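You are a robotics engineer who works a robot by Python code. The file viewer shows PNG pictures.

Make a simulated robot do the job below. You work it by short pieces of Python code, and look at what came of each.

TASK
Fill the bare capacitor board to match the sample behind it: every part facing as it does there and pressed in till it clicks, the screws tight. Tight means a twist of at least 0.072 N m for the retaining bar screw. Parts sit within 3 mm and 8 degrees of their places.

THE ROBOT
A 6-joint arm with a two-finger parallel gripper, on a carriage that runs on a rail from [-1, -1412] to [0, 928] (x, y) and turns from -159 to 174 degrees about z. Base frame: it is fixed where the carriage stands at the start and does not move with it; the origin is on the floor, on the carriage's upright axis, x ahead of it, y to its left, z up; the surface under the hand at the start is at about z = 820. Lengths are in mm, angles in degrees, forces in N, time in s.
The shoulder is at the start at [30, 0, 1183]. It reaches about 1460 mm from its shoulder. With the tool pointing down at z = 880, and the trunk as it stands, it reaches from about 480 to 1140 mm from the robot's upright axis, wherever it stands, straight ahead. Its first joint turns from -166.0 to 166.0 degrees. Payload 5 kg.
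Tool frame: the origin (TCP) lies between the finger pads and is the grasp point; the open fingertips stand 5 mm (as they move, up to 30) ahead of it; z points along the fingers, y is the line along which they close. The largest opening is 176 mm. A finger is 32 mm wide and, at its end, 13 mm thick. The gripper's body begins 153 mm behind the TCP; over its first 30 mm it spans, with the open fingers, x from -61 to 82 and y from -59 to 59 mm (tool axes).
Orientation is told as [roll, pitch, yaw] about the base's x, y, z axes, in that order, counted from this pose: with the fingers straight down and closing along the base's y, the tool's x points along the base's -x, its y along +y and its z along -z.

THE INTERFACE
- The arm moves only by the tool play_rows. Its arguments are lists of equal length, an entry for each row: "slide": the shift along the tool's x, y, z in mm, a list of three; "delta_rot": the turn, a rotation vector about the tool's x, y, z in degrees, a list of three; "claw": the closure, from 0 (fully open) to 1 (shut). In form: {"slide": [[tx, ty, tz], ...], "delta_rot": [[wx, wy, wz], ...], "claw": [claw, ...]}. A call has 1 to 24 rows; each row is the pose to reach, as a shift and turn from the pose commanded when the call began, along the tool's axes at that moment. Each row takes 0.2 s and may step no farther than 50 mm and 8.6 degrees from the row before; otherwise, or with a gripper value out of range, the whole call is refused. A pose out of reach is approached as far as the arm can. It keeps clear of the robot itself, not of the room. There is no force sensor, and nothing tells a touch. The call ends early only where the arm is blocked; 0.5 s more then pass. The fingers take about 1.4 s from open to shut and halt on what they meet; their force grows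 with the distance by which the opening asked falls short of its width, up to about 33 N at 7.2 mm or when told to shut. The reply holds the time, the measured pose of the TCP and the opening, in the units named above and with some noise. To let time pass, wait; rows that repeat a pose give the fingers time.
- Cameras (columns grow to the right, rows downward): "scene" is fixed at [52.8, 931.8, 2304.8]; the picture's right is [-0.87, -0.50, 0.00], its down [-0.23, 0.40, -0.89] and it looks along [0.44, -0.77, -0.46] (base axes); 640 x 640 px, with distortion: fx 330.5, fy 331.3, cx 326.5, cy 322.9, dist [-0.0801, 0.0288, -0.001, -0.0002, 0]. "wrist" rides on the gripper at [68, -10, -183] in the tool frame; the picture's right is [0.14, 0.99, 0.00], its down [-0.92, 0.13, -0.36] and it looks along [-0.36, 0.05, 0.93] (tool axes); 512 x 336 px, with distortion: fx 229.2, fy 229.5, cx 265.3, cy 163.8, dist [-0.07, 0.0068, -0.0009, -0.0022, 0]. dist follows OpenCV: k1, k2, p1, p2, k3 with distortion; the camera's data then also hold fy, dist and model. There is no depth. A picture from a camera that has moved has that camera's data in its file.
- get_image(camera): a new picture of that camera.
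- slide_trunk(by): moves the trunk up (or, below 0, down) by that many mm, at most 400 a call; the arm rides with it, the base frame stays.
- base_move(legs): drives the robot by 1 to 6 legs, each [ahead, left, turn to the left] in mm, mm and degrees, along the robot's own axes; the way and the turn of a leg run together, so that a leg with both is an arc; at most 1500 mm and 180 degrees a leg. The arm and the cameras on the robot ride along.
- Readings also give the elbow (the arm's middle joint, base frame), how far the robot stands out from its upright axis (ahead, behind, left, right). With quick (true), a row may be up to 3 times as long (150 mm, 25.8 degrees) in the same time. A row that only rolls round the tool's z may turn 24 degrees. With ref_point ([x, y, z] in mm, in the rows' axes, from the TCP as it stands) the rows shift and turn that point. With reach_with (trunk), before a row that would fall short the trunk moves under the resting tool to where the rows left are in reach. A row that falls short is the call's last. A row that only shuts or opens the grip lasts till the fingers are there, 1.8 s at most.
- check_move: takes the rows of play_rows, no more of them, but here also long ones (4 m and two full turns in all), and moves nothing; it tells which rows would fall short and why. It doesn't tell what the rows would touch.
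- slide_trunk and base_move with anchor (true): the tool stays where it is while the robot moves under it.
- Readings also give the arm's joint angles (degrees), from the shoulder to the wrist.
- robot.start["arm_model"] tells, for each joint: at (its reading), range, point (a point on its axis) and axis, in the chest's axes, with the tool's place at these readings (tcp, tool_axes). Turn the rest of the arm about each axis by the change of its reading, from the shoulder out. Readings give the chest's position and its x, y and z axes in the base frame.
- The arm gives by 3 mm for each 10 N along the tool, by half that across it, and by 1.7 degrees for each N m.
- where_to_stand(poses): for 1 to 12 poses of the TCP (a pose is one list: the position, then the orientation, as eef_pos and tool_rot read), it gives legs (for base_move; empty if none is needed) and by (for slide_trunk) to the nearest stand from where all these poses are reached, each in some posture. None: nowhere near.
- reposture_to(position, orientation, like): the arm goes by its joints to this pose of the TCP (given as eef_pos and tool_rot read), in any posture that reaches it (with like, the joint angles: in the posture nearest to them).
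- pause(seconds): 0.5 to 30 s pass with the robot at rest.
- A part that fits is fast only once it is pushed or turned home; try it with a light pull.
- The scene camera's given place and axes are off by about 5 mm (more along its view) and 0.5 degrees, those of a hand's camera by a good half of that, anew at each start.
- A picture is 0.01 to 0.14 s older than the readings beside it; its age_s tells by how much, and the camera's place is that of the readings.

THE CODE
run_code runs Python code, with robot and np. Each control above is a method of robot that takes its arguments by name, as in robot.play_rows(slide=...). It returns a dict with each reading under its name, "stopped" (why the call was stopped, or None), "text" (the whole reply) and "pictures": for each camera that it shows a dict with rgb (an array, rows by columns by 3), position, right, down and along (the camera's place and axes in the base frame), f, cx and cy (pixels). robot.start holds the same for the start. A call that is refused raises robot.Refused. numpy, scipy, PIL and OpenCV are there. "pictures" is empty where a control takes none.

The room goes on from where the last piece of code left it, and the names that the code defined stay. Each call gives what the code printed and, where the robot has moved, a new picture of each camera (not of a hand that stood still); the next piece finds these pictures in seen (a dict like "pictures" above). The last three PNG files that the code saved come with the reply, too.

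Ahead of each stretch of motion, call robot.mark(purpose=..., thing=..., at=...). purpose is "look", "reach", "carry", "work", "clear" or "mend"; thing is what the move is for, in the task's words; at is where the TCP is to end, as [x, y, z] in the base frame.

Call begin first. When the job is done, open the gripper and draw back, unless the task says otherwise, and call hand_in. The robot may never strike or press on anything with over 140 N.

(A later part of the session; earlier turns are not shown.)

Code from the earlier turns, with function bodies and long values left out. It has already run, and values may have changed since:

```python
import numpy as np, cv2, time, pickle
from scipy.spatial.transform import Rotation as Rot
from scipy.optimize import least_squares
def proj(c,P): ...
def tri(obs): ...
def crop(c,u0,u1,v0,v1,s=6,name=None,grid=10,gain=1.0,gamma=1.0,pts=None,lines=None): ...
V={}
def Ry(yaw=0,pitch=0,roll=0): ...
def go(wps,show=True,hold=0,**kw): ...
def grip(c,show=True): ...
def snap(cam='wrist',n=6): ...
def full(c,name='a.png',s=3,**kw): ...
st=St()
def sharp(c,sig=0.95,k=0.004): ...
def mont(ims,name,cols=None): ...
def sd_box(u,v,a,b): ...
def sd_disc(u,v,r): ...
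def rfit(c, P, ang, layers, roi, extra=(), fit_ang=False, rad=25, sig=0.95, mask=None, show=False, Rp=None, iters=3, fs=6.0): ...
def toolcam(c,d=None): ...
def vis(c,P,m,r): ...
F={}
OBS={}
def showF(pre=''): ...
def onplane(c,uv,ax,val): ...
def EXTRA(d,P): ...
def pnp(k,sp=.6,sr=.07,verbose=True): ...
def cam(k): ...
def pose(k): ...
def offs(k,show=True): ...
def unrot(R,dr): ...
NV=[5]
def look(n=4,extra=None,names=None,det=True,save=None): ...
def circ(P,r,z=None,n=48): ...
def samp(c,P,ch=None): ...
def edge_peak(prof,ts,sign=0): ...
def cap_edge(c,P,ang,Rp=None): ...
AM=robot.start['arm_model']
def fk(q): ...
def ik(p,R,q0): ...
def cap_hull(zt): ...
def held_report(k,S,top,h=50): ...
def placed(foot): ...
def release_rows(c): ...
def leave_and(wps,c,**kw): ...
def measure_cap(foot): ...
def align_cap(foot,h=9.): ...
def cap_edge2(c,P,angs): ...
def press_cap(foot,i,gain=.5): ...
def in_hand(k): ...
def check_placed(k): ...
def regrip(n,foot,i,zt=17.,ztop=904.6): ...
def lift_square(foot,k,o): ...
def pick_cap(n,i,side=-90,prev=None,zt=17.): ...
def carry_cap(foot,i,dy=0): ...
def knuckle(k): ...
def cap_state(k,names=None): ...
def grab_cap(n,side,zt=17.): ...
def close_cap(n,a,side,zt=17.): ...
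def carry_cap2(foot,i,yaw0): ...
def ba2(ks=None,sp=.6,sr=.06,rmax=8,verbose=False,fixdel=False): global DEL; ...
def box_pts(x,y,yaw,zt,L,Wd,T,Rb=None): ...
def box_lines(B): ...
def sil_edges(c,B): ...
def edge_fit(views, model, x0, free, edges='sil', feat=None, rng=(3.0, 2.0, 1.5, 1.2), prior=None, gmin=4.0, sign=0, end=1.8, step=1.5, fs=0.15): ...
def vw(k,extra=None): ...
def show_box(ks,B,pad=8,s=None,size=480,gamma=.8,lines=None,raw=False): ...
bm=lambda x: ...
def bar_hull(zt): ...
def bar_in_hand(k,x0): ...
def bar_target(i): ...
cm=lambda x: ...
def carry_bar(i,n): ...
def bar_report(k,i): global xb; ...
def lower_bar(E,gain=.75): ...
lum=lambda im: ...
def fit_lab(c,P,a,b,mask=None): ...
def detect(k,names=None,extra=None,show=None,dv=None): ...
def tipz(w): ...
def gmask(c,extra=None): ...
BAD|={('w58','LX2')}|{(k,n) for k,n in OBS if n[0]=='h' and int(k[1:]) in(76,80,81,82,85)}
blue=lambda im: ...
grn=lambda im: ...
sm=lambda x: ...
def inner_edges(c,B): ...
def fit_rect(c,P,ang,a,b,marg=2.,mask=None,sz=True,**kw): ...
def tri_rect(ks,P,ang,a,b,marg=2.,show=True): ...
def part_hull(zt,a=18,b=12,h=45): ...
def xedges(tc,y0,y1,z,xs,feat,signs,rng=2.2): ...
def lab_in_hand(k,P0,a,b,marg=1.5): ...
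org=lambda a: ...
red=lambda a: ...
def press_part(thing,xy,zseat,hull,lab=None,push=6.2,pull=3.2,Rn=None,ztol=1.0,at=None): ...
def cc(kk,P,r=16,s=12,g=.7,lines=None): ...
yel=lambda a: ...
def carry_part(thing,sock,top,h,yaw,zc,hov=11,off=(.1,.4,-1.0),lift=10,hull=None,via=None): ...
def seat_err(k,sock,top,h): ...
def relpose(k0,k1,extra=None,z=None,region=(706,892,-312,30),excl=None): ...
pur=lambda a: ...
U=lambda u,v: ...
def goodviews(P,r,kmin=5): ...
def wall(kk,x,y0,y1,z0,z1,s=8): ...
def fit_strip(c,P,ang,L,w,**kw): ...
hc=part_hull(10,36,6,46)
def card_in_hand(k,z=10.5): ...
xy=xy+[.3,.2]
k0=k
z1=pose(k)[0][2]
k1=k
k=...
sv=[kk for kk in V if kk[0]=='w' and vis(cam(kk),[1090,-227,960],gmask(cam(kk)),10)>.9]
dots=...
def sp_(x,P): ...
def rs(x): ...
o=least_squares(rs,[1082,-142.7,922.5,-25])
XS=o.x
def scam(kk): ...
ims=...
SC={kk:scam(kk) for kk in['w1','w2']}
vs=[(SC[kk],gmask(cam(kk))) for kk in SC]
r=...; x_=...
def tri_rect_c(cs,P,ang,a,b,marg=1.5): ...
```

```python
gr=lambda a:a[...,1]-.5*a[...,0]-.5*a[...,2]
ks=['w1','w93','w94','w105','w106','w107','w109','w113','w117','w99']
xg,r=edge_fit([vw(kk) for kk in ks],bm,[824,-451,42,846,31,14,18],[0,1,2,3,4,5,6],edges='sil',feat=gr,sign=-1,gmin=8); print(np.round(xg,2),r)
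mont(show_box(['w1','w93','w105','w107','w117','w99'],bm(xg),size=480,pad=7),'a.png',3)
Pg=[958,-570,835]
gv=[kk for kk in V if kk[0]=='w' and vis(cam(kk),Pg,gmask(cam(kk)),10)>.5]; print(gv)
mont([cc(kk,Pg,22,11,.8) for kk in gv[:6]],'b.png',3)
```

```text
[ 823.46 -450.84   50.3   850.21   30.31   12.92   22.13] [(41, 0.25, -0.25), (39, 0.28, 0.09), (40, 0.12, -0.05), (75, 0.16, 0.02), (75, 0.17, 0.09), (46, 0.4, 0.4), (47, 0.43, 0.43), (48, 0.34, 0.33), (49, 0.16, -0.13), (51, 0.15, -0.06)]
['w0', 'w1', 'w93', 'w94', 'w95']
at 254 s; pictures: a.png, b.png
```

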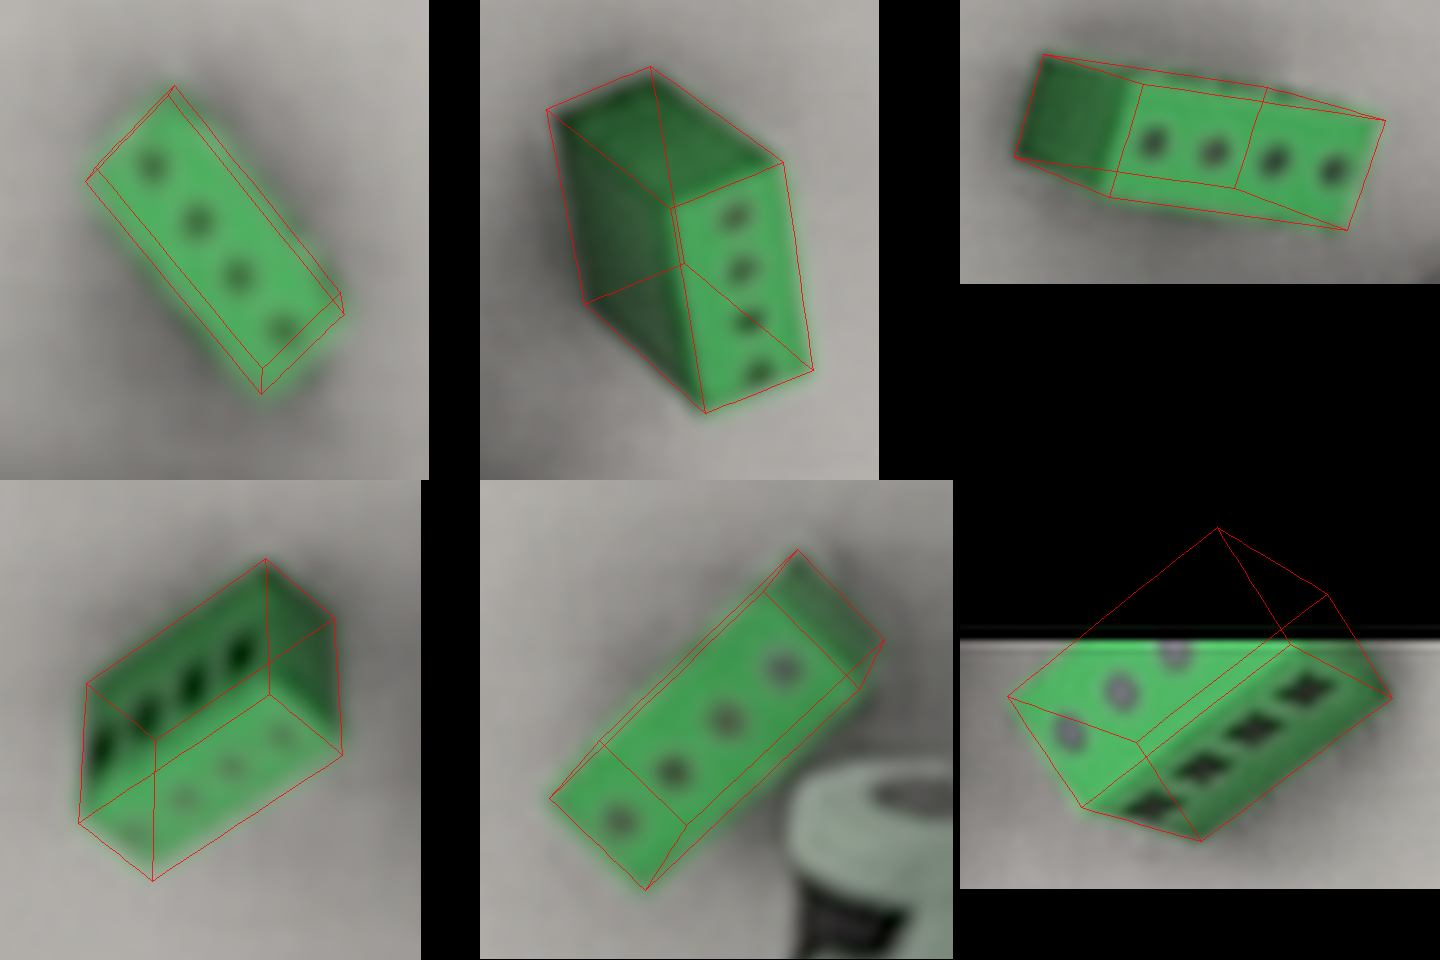

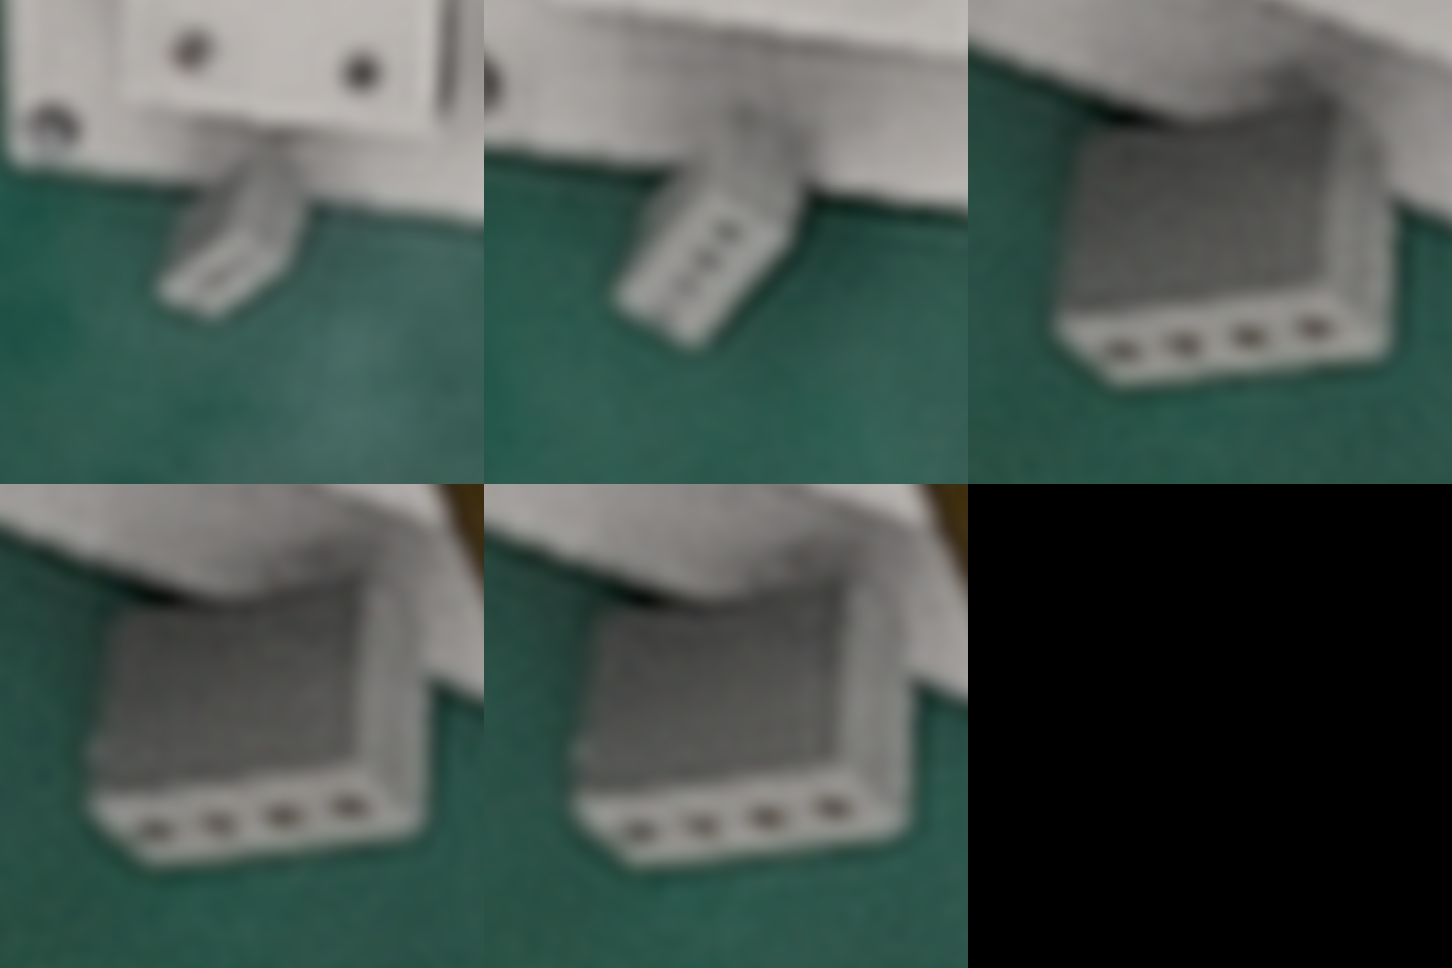

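```python
def fit_dots(c,P,ang,pitch=7.5,r=1.8,Rp=None,free=True):
    lay=lambda u,v,e:[np.minimum.reduce([sd_disc(u-(e[0] if free else pitch)*i,v,r) for i in(-1.5,-.5,.5,1.5)])]
    return rfit(c,P,ang,lay,lambda u,v,e:sd_box(u,v,27.5,9.5),extra=[pitch] if free else [],fit_ang=True,rad=20,Rp=Rp)
def tri_dots(ks,P,ang,**kw):
    P=np.array(P,float)
    for it in range(3):
        os_=[fit_dots(cam(kk),P,ang,**kw) for kk in ks]; P,e=tri([(cam(kk),o['uv']) for kk,o in zip(ks,os_)]); ang=np.median([o['ang'] for o in os_])
    print(np.round(P,2),np.round([o['ang'] for o in os_],1),np.round([o['e'] for o in os_],2).ravel(),np.round(np.abs(e).max(1),2)); return P,ang
Pd,ad=tri_dots(['w1','w93','w94','w105','w106','w117','w109'],[823.45,-450.85,850.5],50.3)
x,y=st.p[:2]
robot.mark(purpose='clear',thing='purple card',at=[737.5,-227.8,935]); grip(.92,show=False)
R=Ry(-39.7); t=np.array([823.45,-450.85,863.2]); off=np.array([-.3,-.3,-1.0]); q=t-off
robot.mark(purpose='reach',thing='green connector',at=t.round(1).tolist())
go([dict(p=[x+.3,y,926],v=7,r=1),dict(p=[x+.3,y,960],r=24,v=28),dict(p=[q[0],q[1],925],R=R,r=26,claw=.765,at=.25),dict(p=[q[0],q[1],884],v=18,r=1),dict(p=q,v=10)],acc=12)
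k=look(); full(sharp(cam(k),.9,.03),'a.png',gamma=.85)
def con_in_hand(k,z):
    o=fit_dots(toolcam(V[k]),[0,0,z],90); print('  dots',np.round(o['P'],2),round(o['ang'],2),np.round(o['e'],2),round(o['rms'],2)); return o
zt=pose(k)[0][2]-Pd[2]; o=con_in_hand(k,zt)
```

```text
[ 823.35 -450.72  850.23] [49.1 49.9 49.8 49.9 49.7 49.6 50.6] [7.67 7.59 7.55 7.63 7.59 7.64 7.57] [0.19 0.53 0.23 0.52 0.46 0.38 0.26]
t 258.6 cmd [ 823.8 -450.6  864.2] [  0.    0.  -39.7] | meas [824.0, -450.7, 863.7] [0.1, 0.1, -39.9] d [ 0.2 -0.1 -0.5] w 40.9 j [29.6, 55.7, 0.0, 81.6, 0.1, 42.8, 10.1] 
w124 n 4 dv [ 0.05  0.22 -0.08 -0.02  0.03  0.06] sd [0.18 0.22 0.25] rms 0.52 [('t00', [-0.4, 0.6]), ('s11', [0.4, -1.2])]
w124 tcp [ 823.37 -450.56  862.35] [ 3.000e-02  1.700e-01 -3.987e+01] off [-0.38 -0.01 -1.85] [ 0.13  0.11 -0.17]
  dots [ 0.34  0.11 12.12] 90.05 [7.66] 3.0
at 259 s; pictures: scene, wrist, a.png
```

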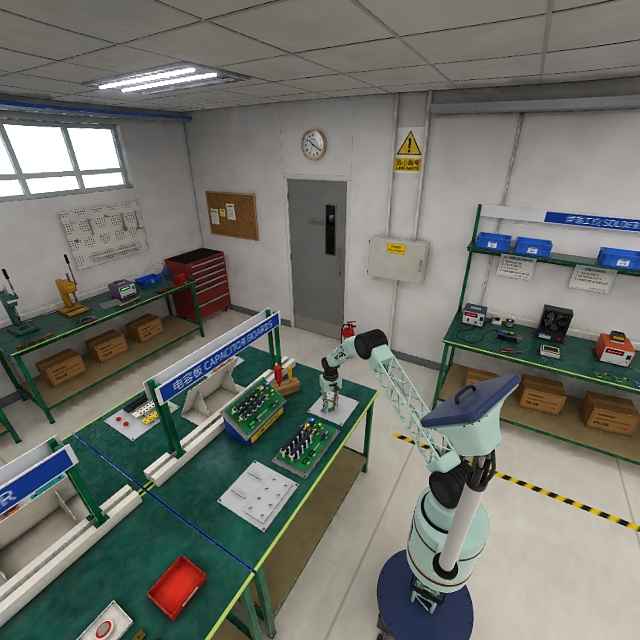

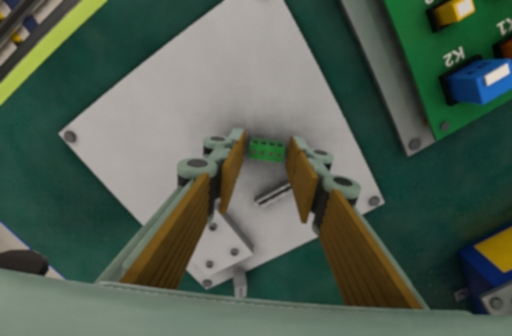

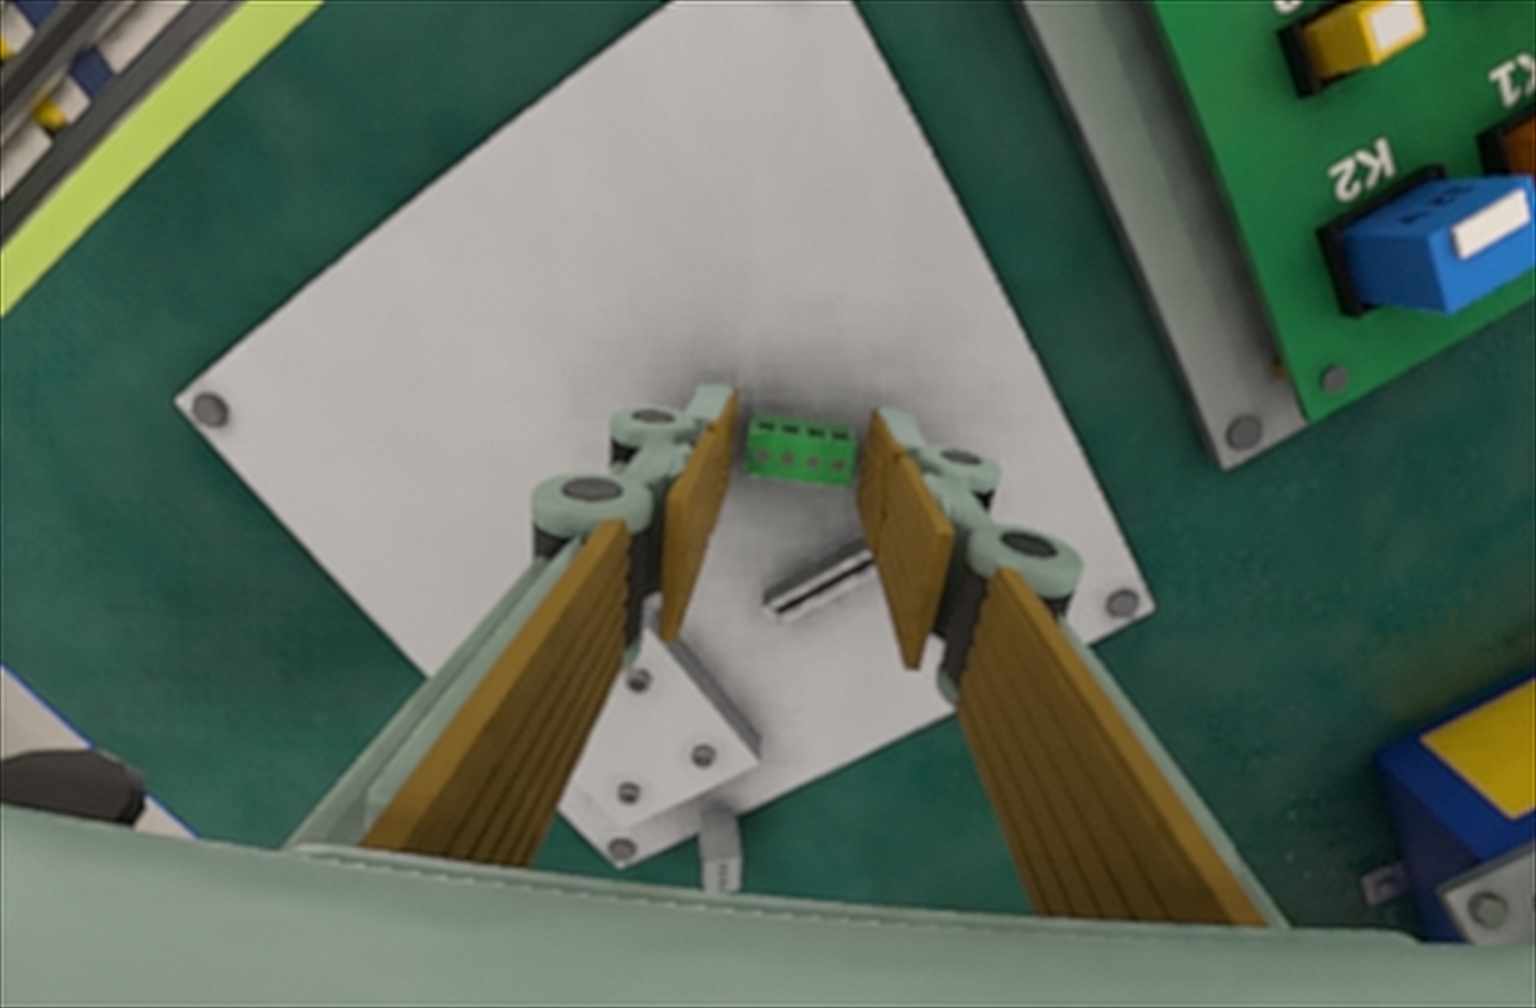

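```python
grip(1.0); hx=part_hull(12,9,17,23)
k=look(extra=hx); kg=k; o=con_in_hand(k,zt); assert 29<st.r['grip_width']<32.5
TOPX=np.array([o['P'][0],o['P'][1],zt])
k=carry_part('green connector','X1',TOPX,22,0,962,hull=hx,off=(.2,.3,-1),hov=11.5)
o=con_in_hand(k,zt); e,zs=seat_err(k,'X1',TOPX,22)
full(sharp(cam(k),.9,.03),'a.png',gamma=.85)
mont([crop(sharp(V[kk],.9,.03),238,298,120,175,s=13,grid=0,gamma=.7) for kk in[kg,k]],'b.png',2)
```

```text
t 259.1 cmd [ 823.8 -450.6  864.2] [  0.    0.  -39.7] | meas [823.9, -450.6, 863.8] [0.1, 0.1, -39.9] d [ 0.1 -0.1 -0.4] w 32.0 j [29.6, 55.7, 0.0, 81.6, 0.1, 42.8, 10.2] 
w125 n 4 dv [ 0.1   0.21  0.03 -0.02  0.03  0.05] sd [0.17 0.22 0.25] rms 0.54 [('s11', [0.3, -1.4])]
w125 tcp [ 823.44 -450.57  862.47] [  0.04   0.16 -39.86] off [-0.31 -0.02 -1.73] [ 0.13  0.1  -0.16]
  dots [ 0.25 -0.1  12.12] 89.55 [7.51] 2.67
t 263.6 cmd [737.5 -27.9 898.9] [0. 0. 0.] | meas [737.2, -27.5, 897.1] [0.1, 0.1, -0.1] d [-0.3  0.4 -1.8] w 32.0 j [2.2, 41.9, 0.0, 112.8, 0.1, 25.4, -2.2] 
w126 n 12 dv [-0.26  0.15 -1.57  0.05  0.07  0.04] sd [0.13 0.13 0.27] rms 1.27 [('dot10', [-5.0, -1.0]), ('dot12', [3.0, -1.7]), ('LV', [0.5, 0.1])]
w126 tcp [737.66 -27.59 896.89] [ 0.06  0.1  -0.16] off [ 0.16  0.26 -2.03] [ 0.06  0.1  -0.16]
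  dots [ 0.28 -0.1  12.12] 89.82 [7.7] 3.62
bottom off the socket [-0.1   0.   10.47] seat tcp z 886.42
at 264 s; pictures: scene, wrist, a.png, b.png
```

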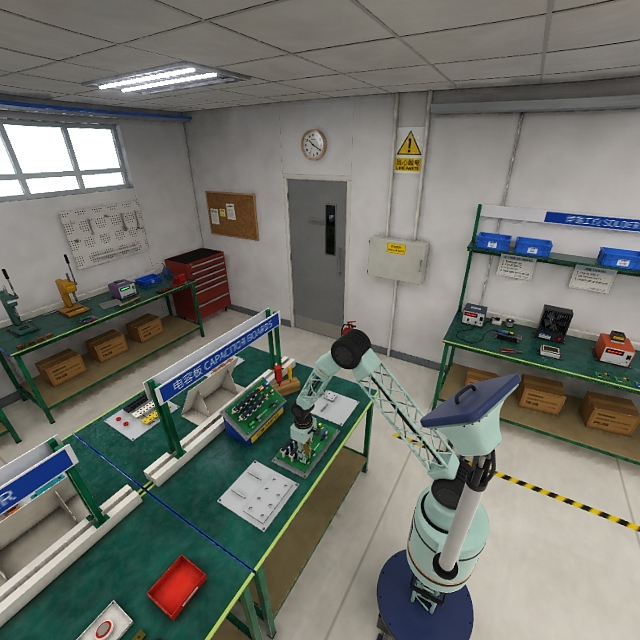

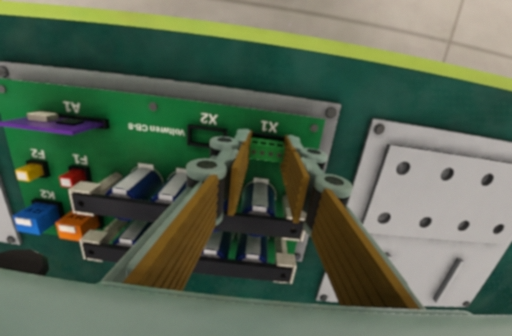

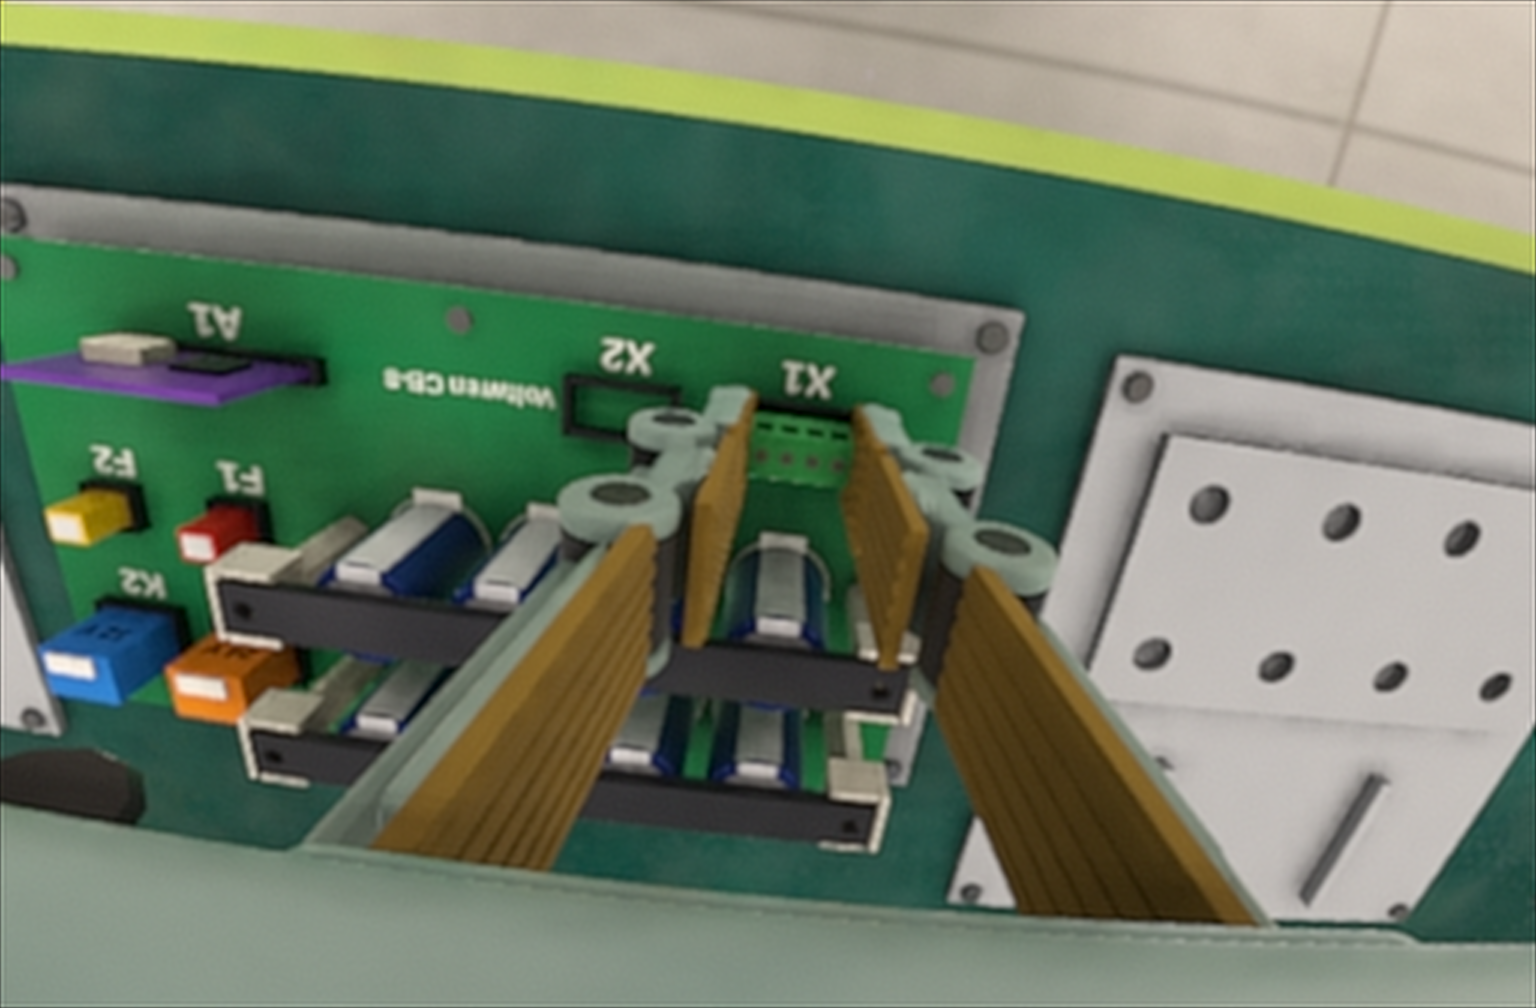

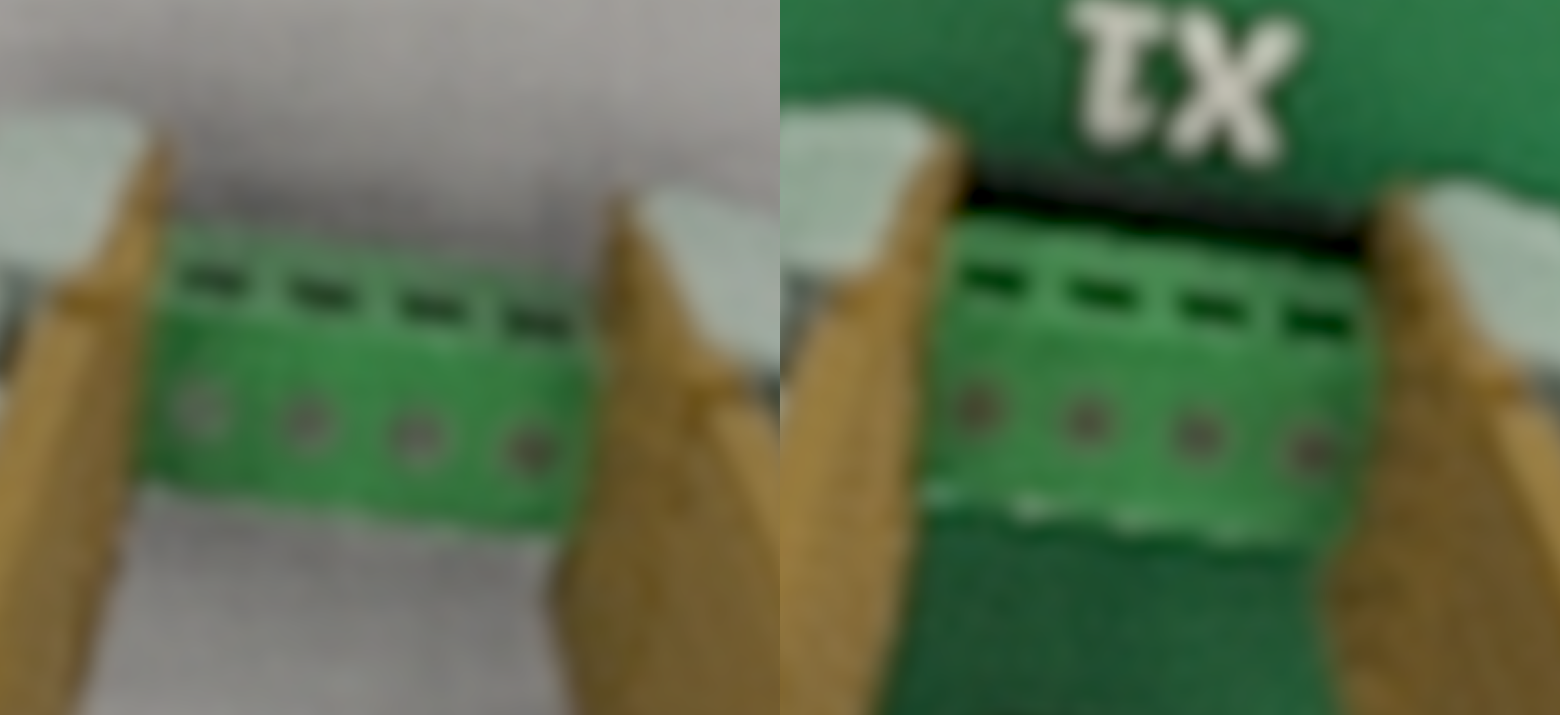

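```python
def clean(k,thr=.9):
    for it in range(4):
        ns=[n for (kk,n) in OBS if kk==k and (kk,n) not in BAD and 'sd' in F[n]]
        if not ns: return
        E=np.array([np.abs(proj(cam(k),F[n]['P'])-OBS[(k,n)]['uv']).max() for n in ns])
        if E.max()<thr: break
        BAD.add((k,ns[E.argmax()])); pnp(k,verbose=False)
_look=look if '_look' not in globals() else _look
def look(n=4,extra=None,names=None,det=True,save=None):
    NV[0]+=1; k='w%d'%NV[0]; V[k]=snap(n=n)
    if det:
        detect(k,names,extra); pnp(k,verbose=False); clean(k); pnp(k)
    offs(k); return k
clean(k); pnp(k); e,zs=seat_err(k,'X1',TOPX,22)
xs2,r=edge_fit([vw(k)],sm,[737.45,-87.65,90,856.6,37.4,19.9,4.5],[0,1],edges='sil',feat=grn,sign=1); print('X2 in this view',np.round(xs2,2),r)
if np.abs(e[:2]).max()<.7:
    k,ok=press_part('green connector',st.p[:2]-.6*e[:2],zs,hx,lambda k:con_in_hand(k,zt),push=6.8,pull=2.2,ztol=1.2)
    relpose('w%d'%(NV[0]-1),k,hx,excl=lambda P:(P[...,0]>770)|(P[...,1]<-185))
```

```text
w126 n 10 dv [-0.27  0.15 -1.5   0.06  0.05  0.04] sd [0.13 0.13 0.28] rms 0.17 [('LV', [0.5, 0.0])]
bottom off the socket [-1.000e-01  1.000e-02  1.055e+01] seat tcp z 886.42
X2 in this view [737.8  -87.67  90.   856.6   37.4   19.9    4.5 ] [(40, 0.1, -0.05)]
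t 265.0 cmd [737.6 -27.9 880.6] [0. 0. 0.] | meas [739.9, -26.8, 886.5] [0.0, 0.1, -0.1] d [2.3 1.1 5.9] w 32.0 j [2.2, 42.8, 0.0, 112.8, -0.1, 24.5, -2.0] 
w127 n 8 dv [ 1.02  0.38  0.29 -0.03  0.    0.07] sd [0.15 0.15 0.29] rms 0.17 []
w127 tcp [737.88 -27.16 886.71] [-0.06  0.15 -0.18] off [0.32 0.7  6.08] [-0.06  0.15 -0.18]
  dots [ 0.2  -0.11 12.12] 89.26 [7.68] 3.52
above the seat 0.28
t 265.9 cmd [737.6 -27.9 889.9] [0. 0. 0.] | meas [739.9, -26.8, 886.5] [0.0, 0.0, -0.1] d [ 2.3  1.1 -3.4] w 32.0 j [2.2, 42.7, 0.0, 113.0, -0.1, 24.4, -2.0] 
w128 n 8 dv [ 0.99  0.34  0.3  -0.02  0.01  0.07] sd [0.15 0.15 0.29] rms 0.19 []
w128 tcp [737.85 -27.21 886.69] [-0.08  0.09 -0.18] off [ 0.3   0.65 -3.22] [-0.08  0.09 -0.18]
  dots [ 0.18 -0.13 12.12] 89.14 [7.69] 3.33
rise -0.02 0.0 HOLDS
w127 -> w128 n 3131 motion [-0.01  0.01 -0.04 -0.03 -0.04 -0.01]
at 266 s; pictures: scene, wrist
```

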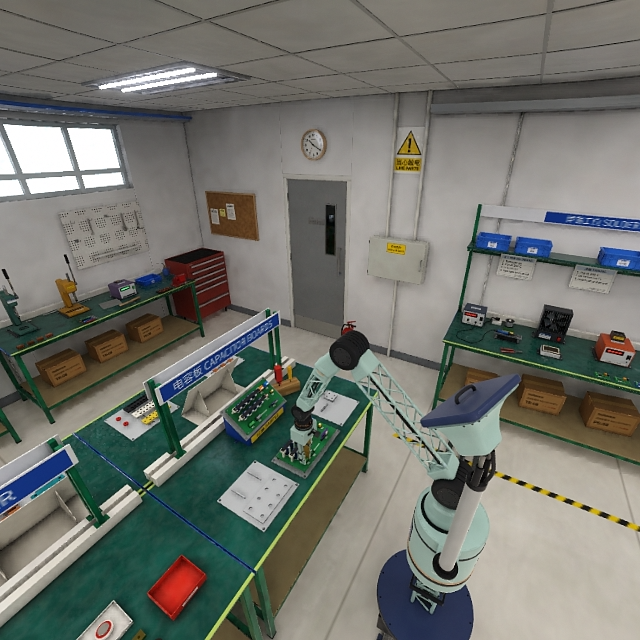

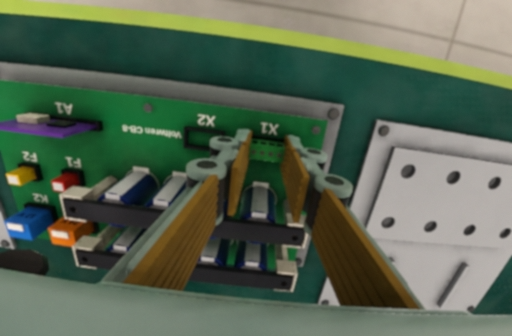

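```python
print('F2',tri_rect_c([cam(kk) for kk in['w124','w125','w126','w127']],[798.35,-277.65,877],90,10.2,8))
print('F1',tri_rect_c([cam(kk) for kk in['w113','w118','w126']],[798.35,-227.65,877],90,10.2,8))
for kk in['w126','w127']:
    x_,r=edge_fit([vw(kk)],lambda x:box_pts(x[0],x[1],x[2],x[3],x[4],x[5],x[3]-857.5),[737.55,-227.5,90,897,70,3],[3],edges=[(0,1),(2,3),(3,0)],feat=pur,sign=-1); print('card',np.round(x_,2),r)
def tbox(x):
    Rb=Rot.from_euler('z',x[2],degrees=True).as_matrix()@Rot.from_euler('yx',[x[4],x[5]],degrees=True).as_matrix()
    return box_pts(x[0],x[1],0,x[3],x[6],x[7],x[8],Rb=Rb)
cG=[(cam('w1'),U(573,319)),(cam('w93'),U(862,807)),(cam('w0'),U(572,692))]; P,r=tri(cG); print(P,r)
ks=['w0','w1','w93','w94','w124']
x0=np.array([P[0],P[1],-33,P[2],0,0,31.5,13.5,22])
mont(show_box(ks,tbox(x0),size=480,pad=9),'a.png',3)
```

```text
F2 (array([ 798.6 , -277.15,  876.  ]), array([0.08, 0.06, 0.08, 0.19]))
F1 (array([ 798.56, -227.6 ,  876.34]), array([0.21, 0.09, 0.1 ]))
card [ 737.55 -227.5    90.    896.15   70.      3.  ] [(88, 0.23, -0.23)]
card [ 737.55 -227.5    90.    896.62   70.      3.  ] [(79, 0.15, -0.15)]
[ 956.84645375 -569.54662521  848.27535833] [array([-0.13, -0.13]), array([-0.  , -0.28]), array([0.09, 0.21])]
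at 266 s; pictures: a.png
```

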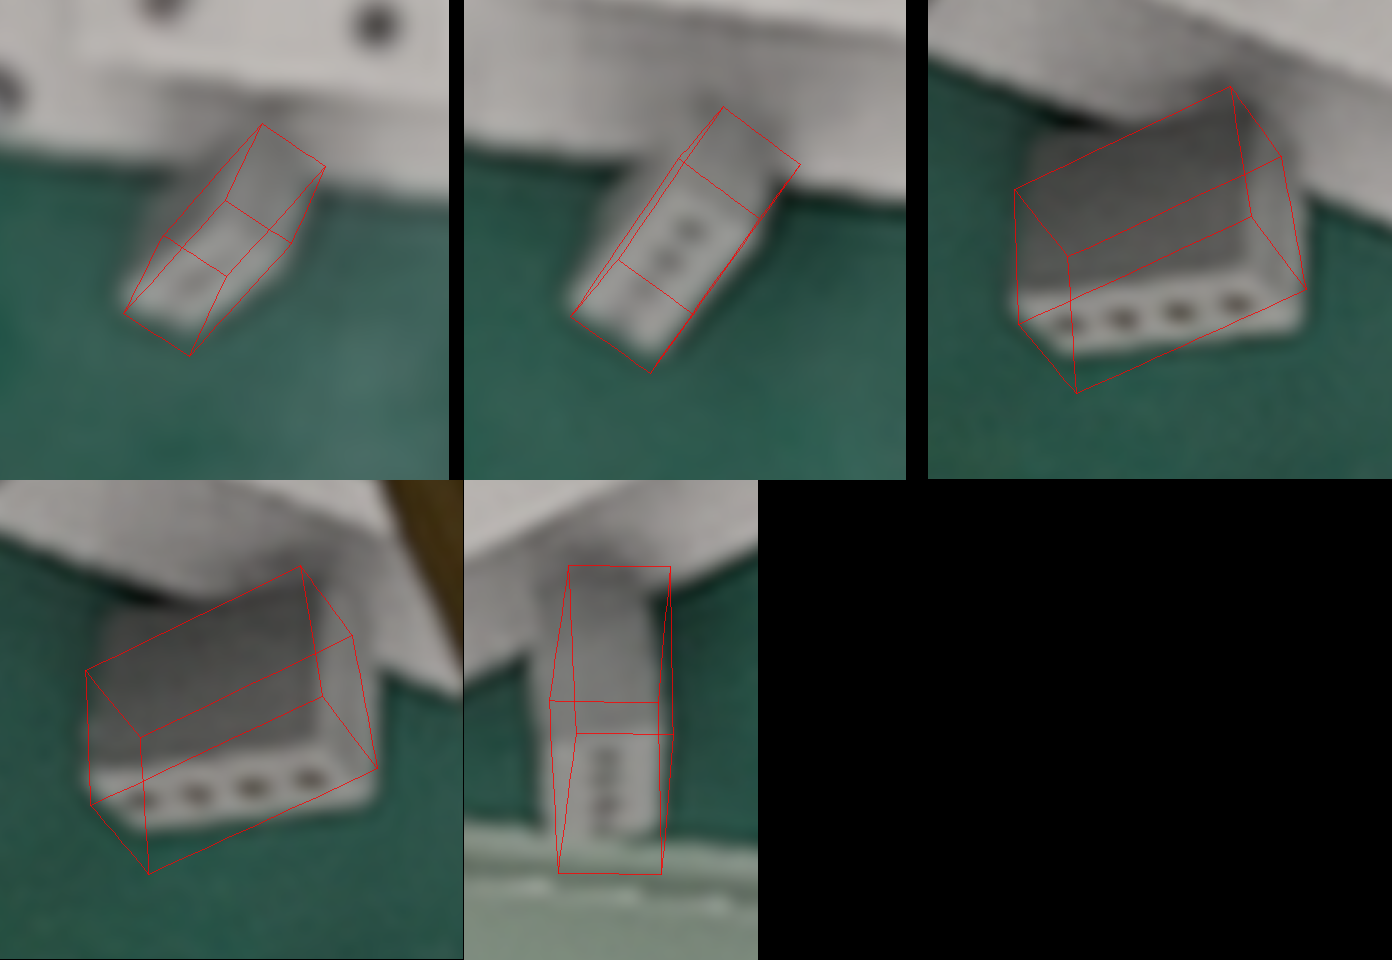

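```python
x0=np.array([957,-569.5,-33,848,17,0,31.5,13.5,22])
gy=lambda a:a[...,0]
x1,r=edge_fit([vw(kk) for kk in ks],tbox,x0,[0,1,2,3,4,5],edges='sil',feat=gy,sign=-1,gmin=5,rng=(3,2.5,2,1.5)); print(np.round(x1,2),r)
x2,r=edge_fit([vw(kk) for kk in ks],tbox,x1,[0,1,2,3,4,5,6,7,8],edges='both',feat=gy,sign=-1,gmin=5,rng=(2,1.5,1.5),prior={6:(31.8,.7),7:(13.8,.7),8:(22,.7)}); print(np.round(x2,2),r)
mont(show_box(ks,tbox(x2),size=480,pad=9),'a.png',3); print(np.round(tbox(x2),1))
Rb=Rot.from_euler('z',x2[2],degrees=True).as_matrix()@Rot.from_euler('yx',x2[4:6],degrees=True).as_matrix()
print(tri_dots(['w1','w93','w94','w95'],[x2[0],x2[1],x2[3]],0,Rp=Rb))
```

```text
[ 958.28 -570.39  -33.77  847.97   17.     -7.6    31.5    13.5    22.  ] [(17, 0.06, 0.05), (27, 0.12, -0.0), (44, 0.27, -0.26), (35, 0.16, 0.09), (19, 1.04, -1.04)]
[ 957.16 -570.28  -34.22  848.78   15.76  -10.38   31.39   14.47   21.26] [(25, 0.23, -0.02), (38, 0.36, -0.12), (66, 0.2, 0.02), (54, 0.2, -0.02), (26, 0.25, -0.16)]
[[ 973.2 -573.5  843.3]
 [ 949.1 -555.3  851.7]
 [ 941.1 -567.   854.3]
 [ 965.2 -585.3  845.9]
 [ 966.4 -573.3  823.2]
 [ 942.3 -555.1  831.5]
 [ 934.3 -566.8  834.2]
 [ 958.4 -585.1  825.8]]
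[ 957.75 -570.59  848.89] [ 2.  -1.8 -2.2 -0.6] [7.78 7.44 7.43 7.57] [0.12 0.16 0.31 0.08]
(array([ 957.74963392, -570.59106522,  848.89039616]), np.float64(-1.21529354466341))
at 266 s; pictures: a.png
```

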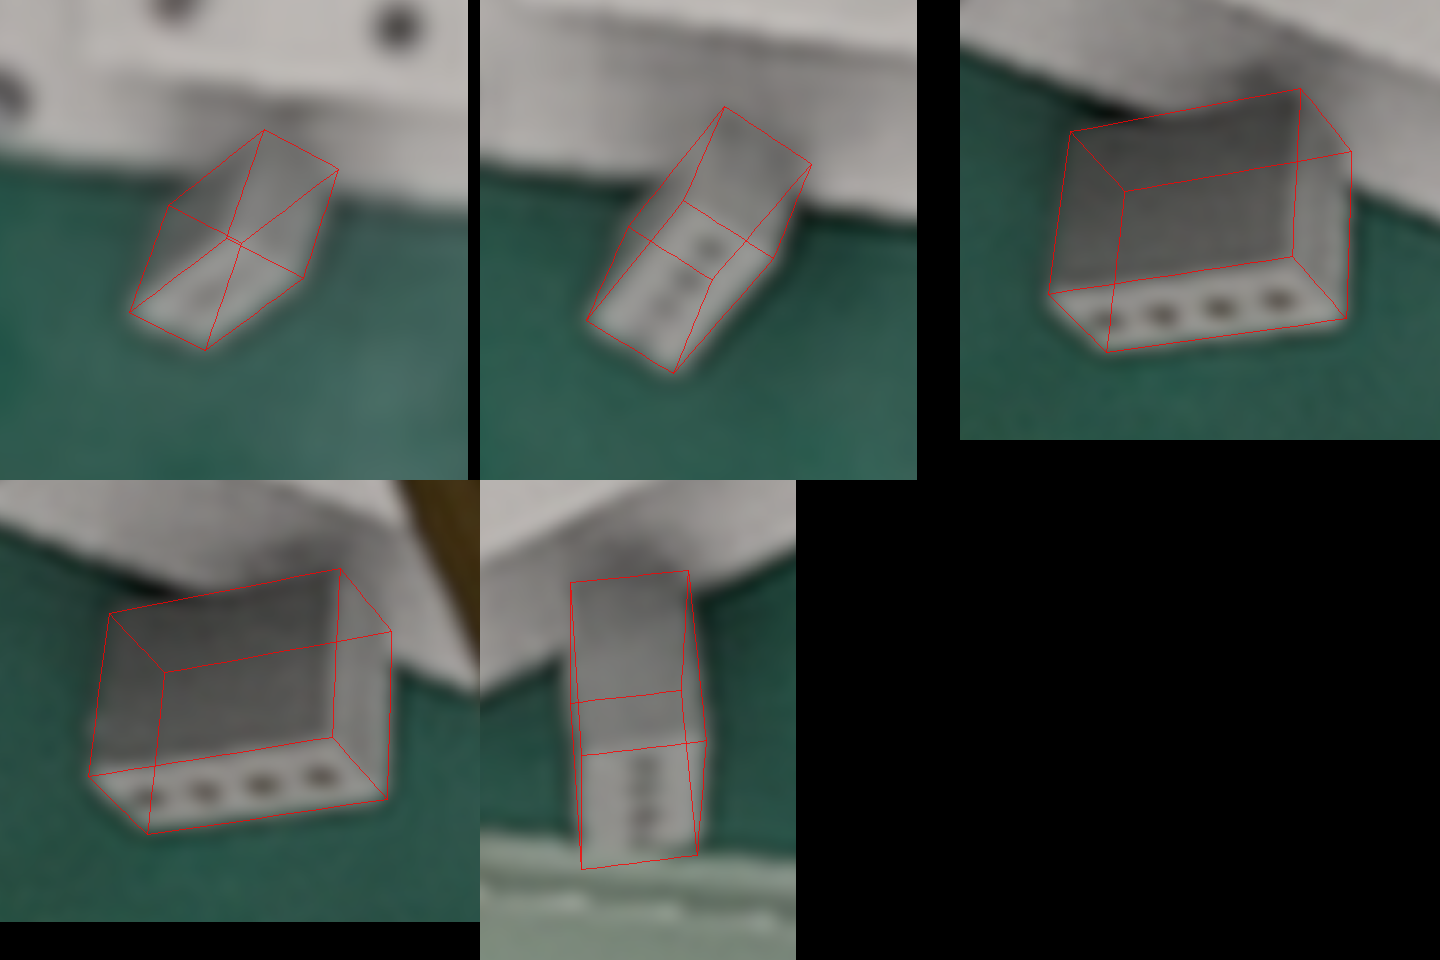

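```python
XGREY=x2.copy(); RG=Rb.copy(); print(np.round(RG,3))
for P in([1190,-432,1050],[1190,-432,950],[1150,-504,980],[1170,-470,900]):
    print(P,[(kk,np.round(cam(kk)['position']).astype(int).tolist()) for kk in V if kk[0]=='w' and vis(cam(kk),P,gmask(cam(kk)),10)>.6])
crop(sharp(cam('w1'),.9,.02),180,300,160,305,s=7,grid=10,gamma=.8,name='a.png')
crop(sharp(cam('w2'),.9,.02),0,135,10,170,s=6.5,grid=10,gamma=.8,name='b.png')
S_=snap('scene',10); crop(sharp(S_,.8,.02),262,312,352,402,s=18,grid=5,gamma=.8,name='c.png')
print({a:np.round(AM[a],1).tolist() if a not in('range',) else AM[a] for a in AM})
```

```text
[[ 0.768  0.553  0.322]
 [-0.582  0.813 -0.009]
 [-0.267 -0.18   0.947]]
[1190, -432, 1050] [('w2', [989, -135, 1231])]
[1190, -432, 950] [('w1', [790, -449, 1217]), ('w2', [989, -135, 1231])]
[1150, -504, 980] [('w1', [790, -449, 1217])]
[1170, -470, 900] [('w1', [790, -449, 1217]), ('w2', [989, -135, 1231])]
Traceback (most recent call last):
  File "code140", line 7, in <module>
    print({a:np.round(AM[a],1).tolist() if a not in('range',) else AM[a] for a in AM})
             ~~~~~~~~^^^^^^^^^
numpy._core._exceptions._UFuncOutputCastingError: Cannot cast ufunc 'multiply' output from dtype('float64') to dtype('bool') with casting rule 'same_kind'
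at 266 s; pictures: a.png, b.png, c.png
```

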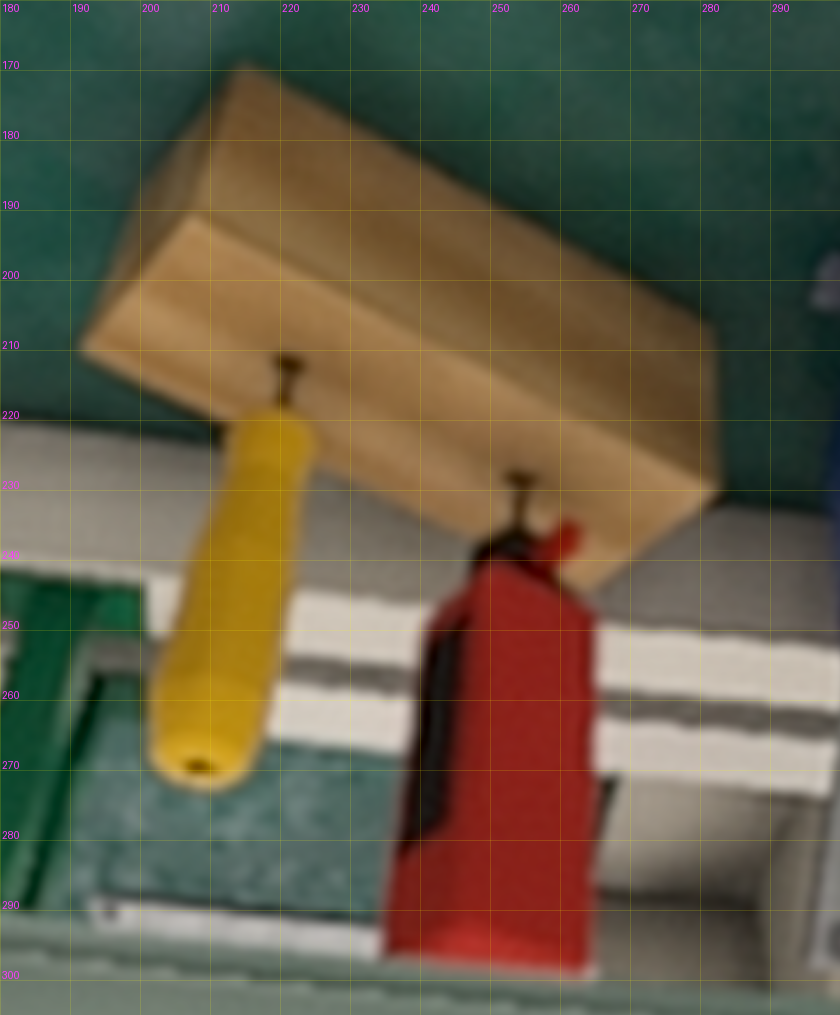

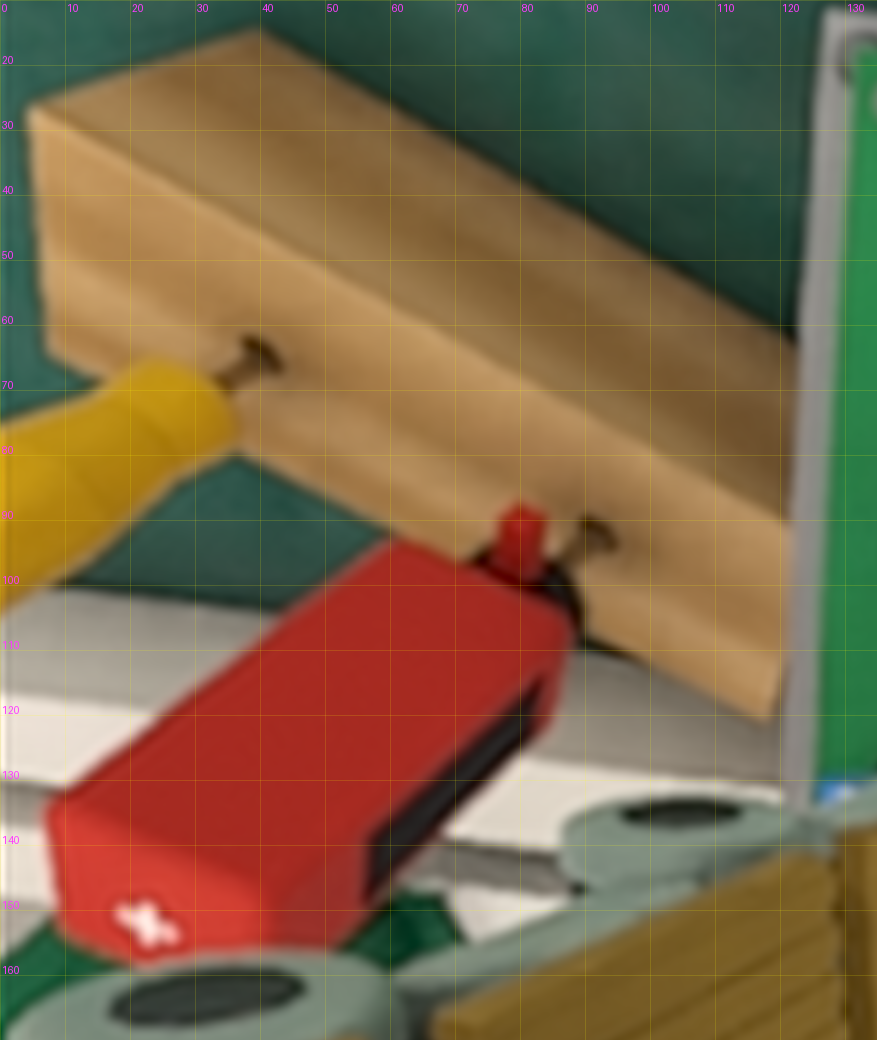

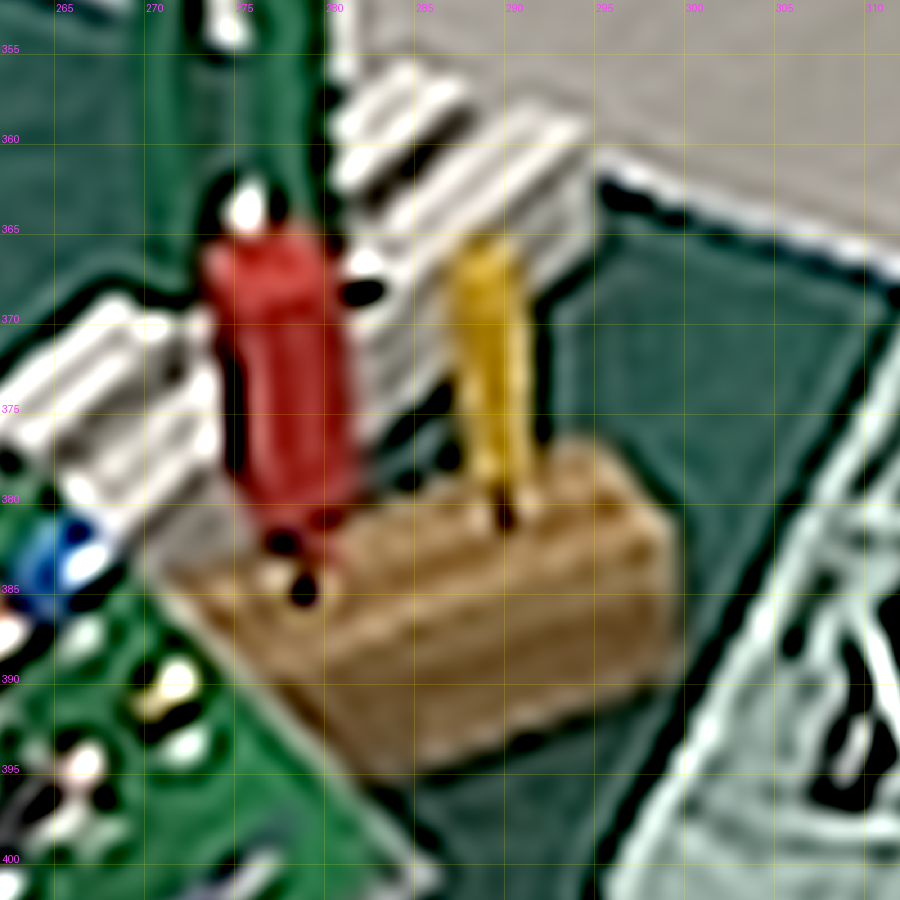

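```python
c1,c2=cam('w1'),cam('w2')
T2=lambda a,b:tri([(c1,np.array(a,float)),(c2,np.array(b,float))])
for n,a,b in[('hole red',(254.3,228.5),(91.5,93)),('hole yel',(221.2,212),(40.2,65)),('blk top near -y',(207.3,190.8),(4.3,26.3)),('blk top far -y',(191.3,209.5),(7.3,64.3)),('blk bot near -y',(214.7,168.5),(39.7,14.3)),('blk top far +y',(264.5,244),(118,121)),('body bot -y',(249.7,239.7),(60.7,92.5)),('body bot +y',(265,249),(88,106)),('flag end',(261.3,236),(80.3,89.5))]:
    P,r=T2(a,b); print(n,np.round(P,1),np.abs(r).max())
for a in AM: print(a,AM[a])
```

```text
hole red [1207.6 -429.5  892.8] 0.4
hole yel [1166.6 -504.1  891.7] 0.16
blk top near -y [1109.3 -532.3  892.2] 0.12
blk top far -y [1171.4 -567.9  891.3] 0.26
blk bot near -y [1109.6 -533.1  819.9] 0.05
blk top far +y [1262.1 -399.2  892.5] 0.4
body bot -y [1181.1 -437.9  942.1] 0.45
body bot +y [1201.5 -403.1  943.3] 0.77
flag end [1180.7 -414.9  929.6] 0.03
at [34.35, 31.97, 0.0, 98.86, -0.01, 49.18, -34.35]
range [[-164.0, 164.0], [-84.0, 118.0], [0.0, 0.0], [2.0, 147.0], [-164.0, 164.0], [-115.0, 115.0], [-172.0, 172.0]]
point [[30.0, 0.0, -178.0], [30.0, 0.0, 0.0], [115.2, -58.2, 165.3], [345.5, -215.6, 527.3], [463.8, -296.5, 462.9], [663.6, -433.1, 253.8], [663.6, -433.1, 183.8]]
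axis [[0.0, 0.0, -1.0], [0.5643, 0.8256, 0.0], [0.0, 0.0, 0.0], [0.5643, 0.8256, 0.0], [0.6247, -0.427, -0.6538], [0.5642, 0.8256, -0.0001], [-0.0001, 0.0, -1.0]]
slides [False, False, False, False, False, False, False]
tcp [663.6, -433.1, -79.2]
tool_axes [[-1.0, 0.0, 0.0001], [0.0, 1.0, 0.0], [-0.0001, 0.0, -1.0]]
at 266 s; pictures: none, as the robot has not moved
```

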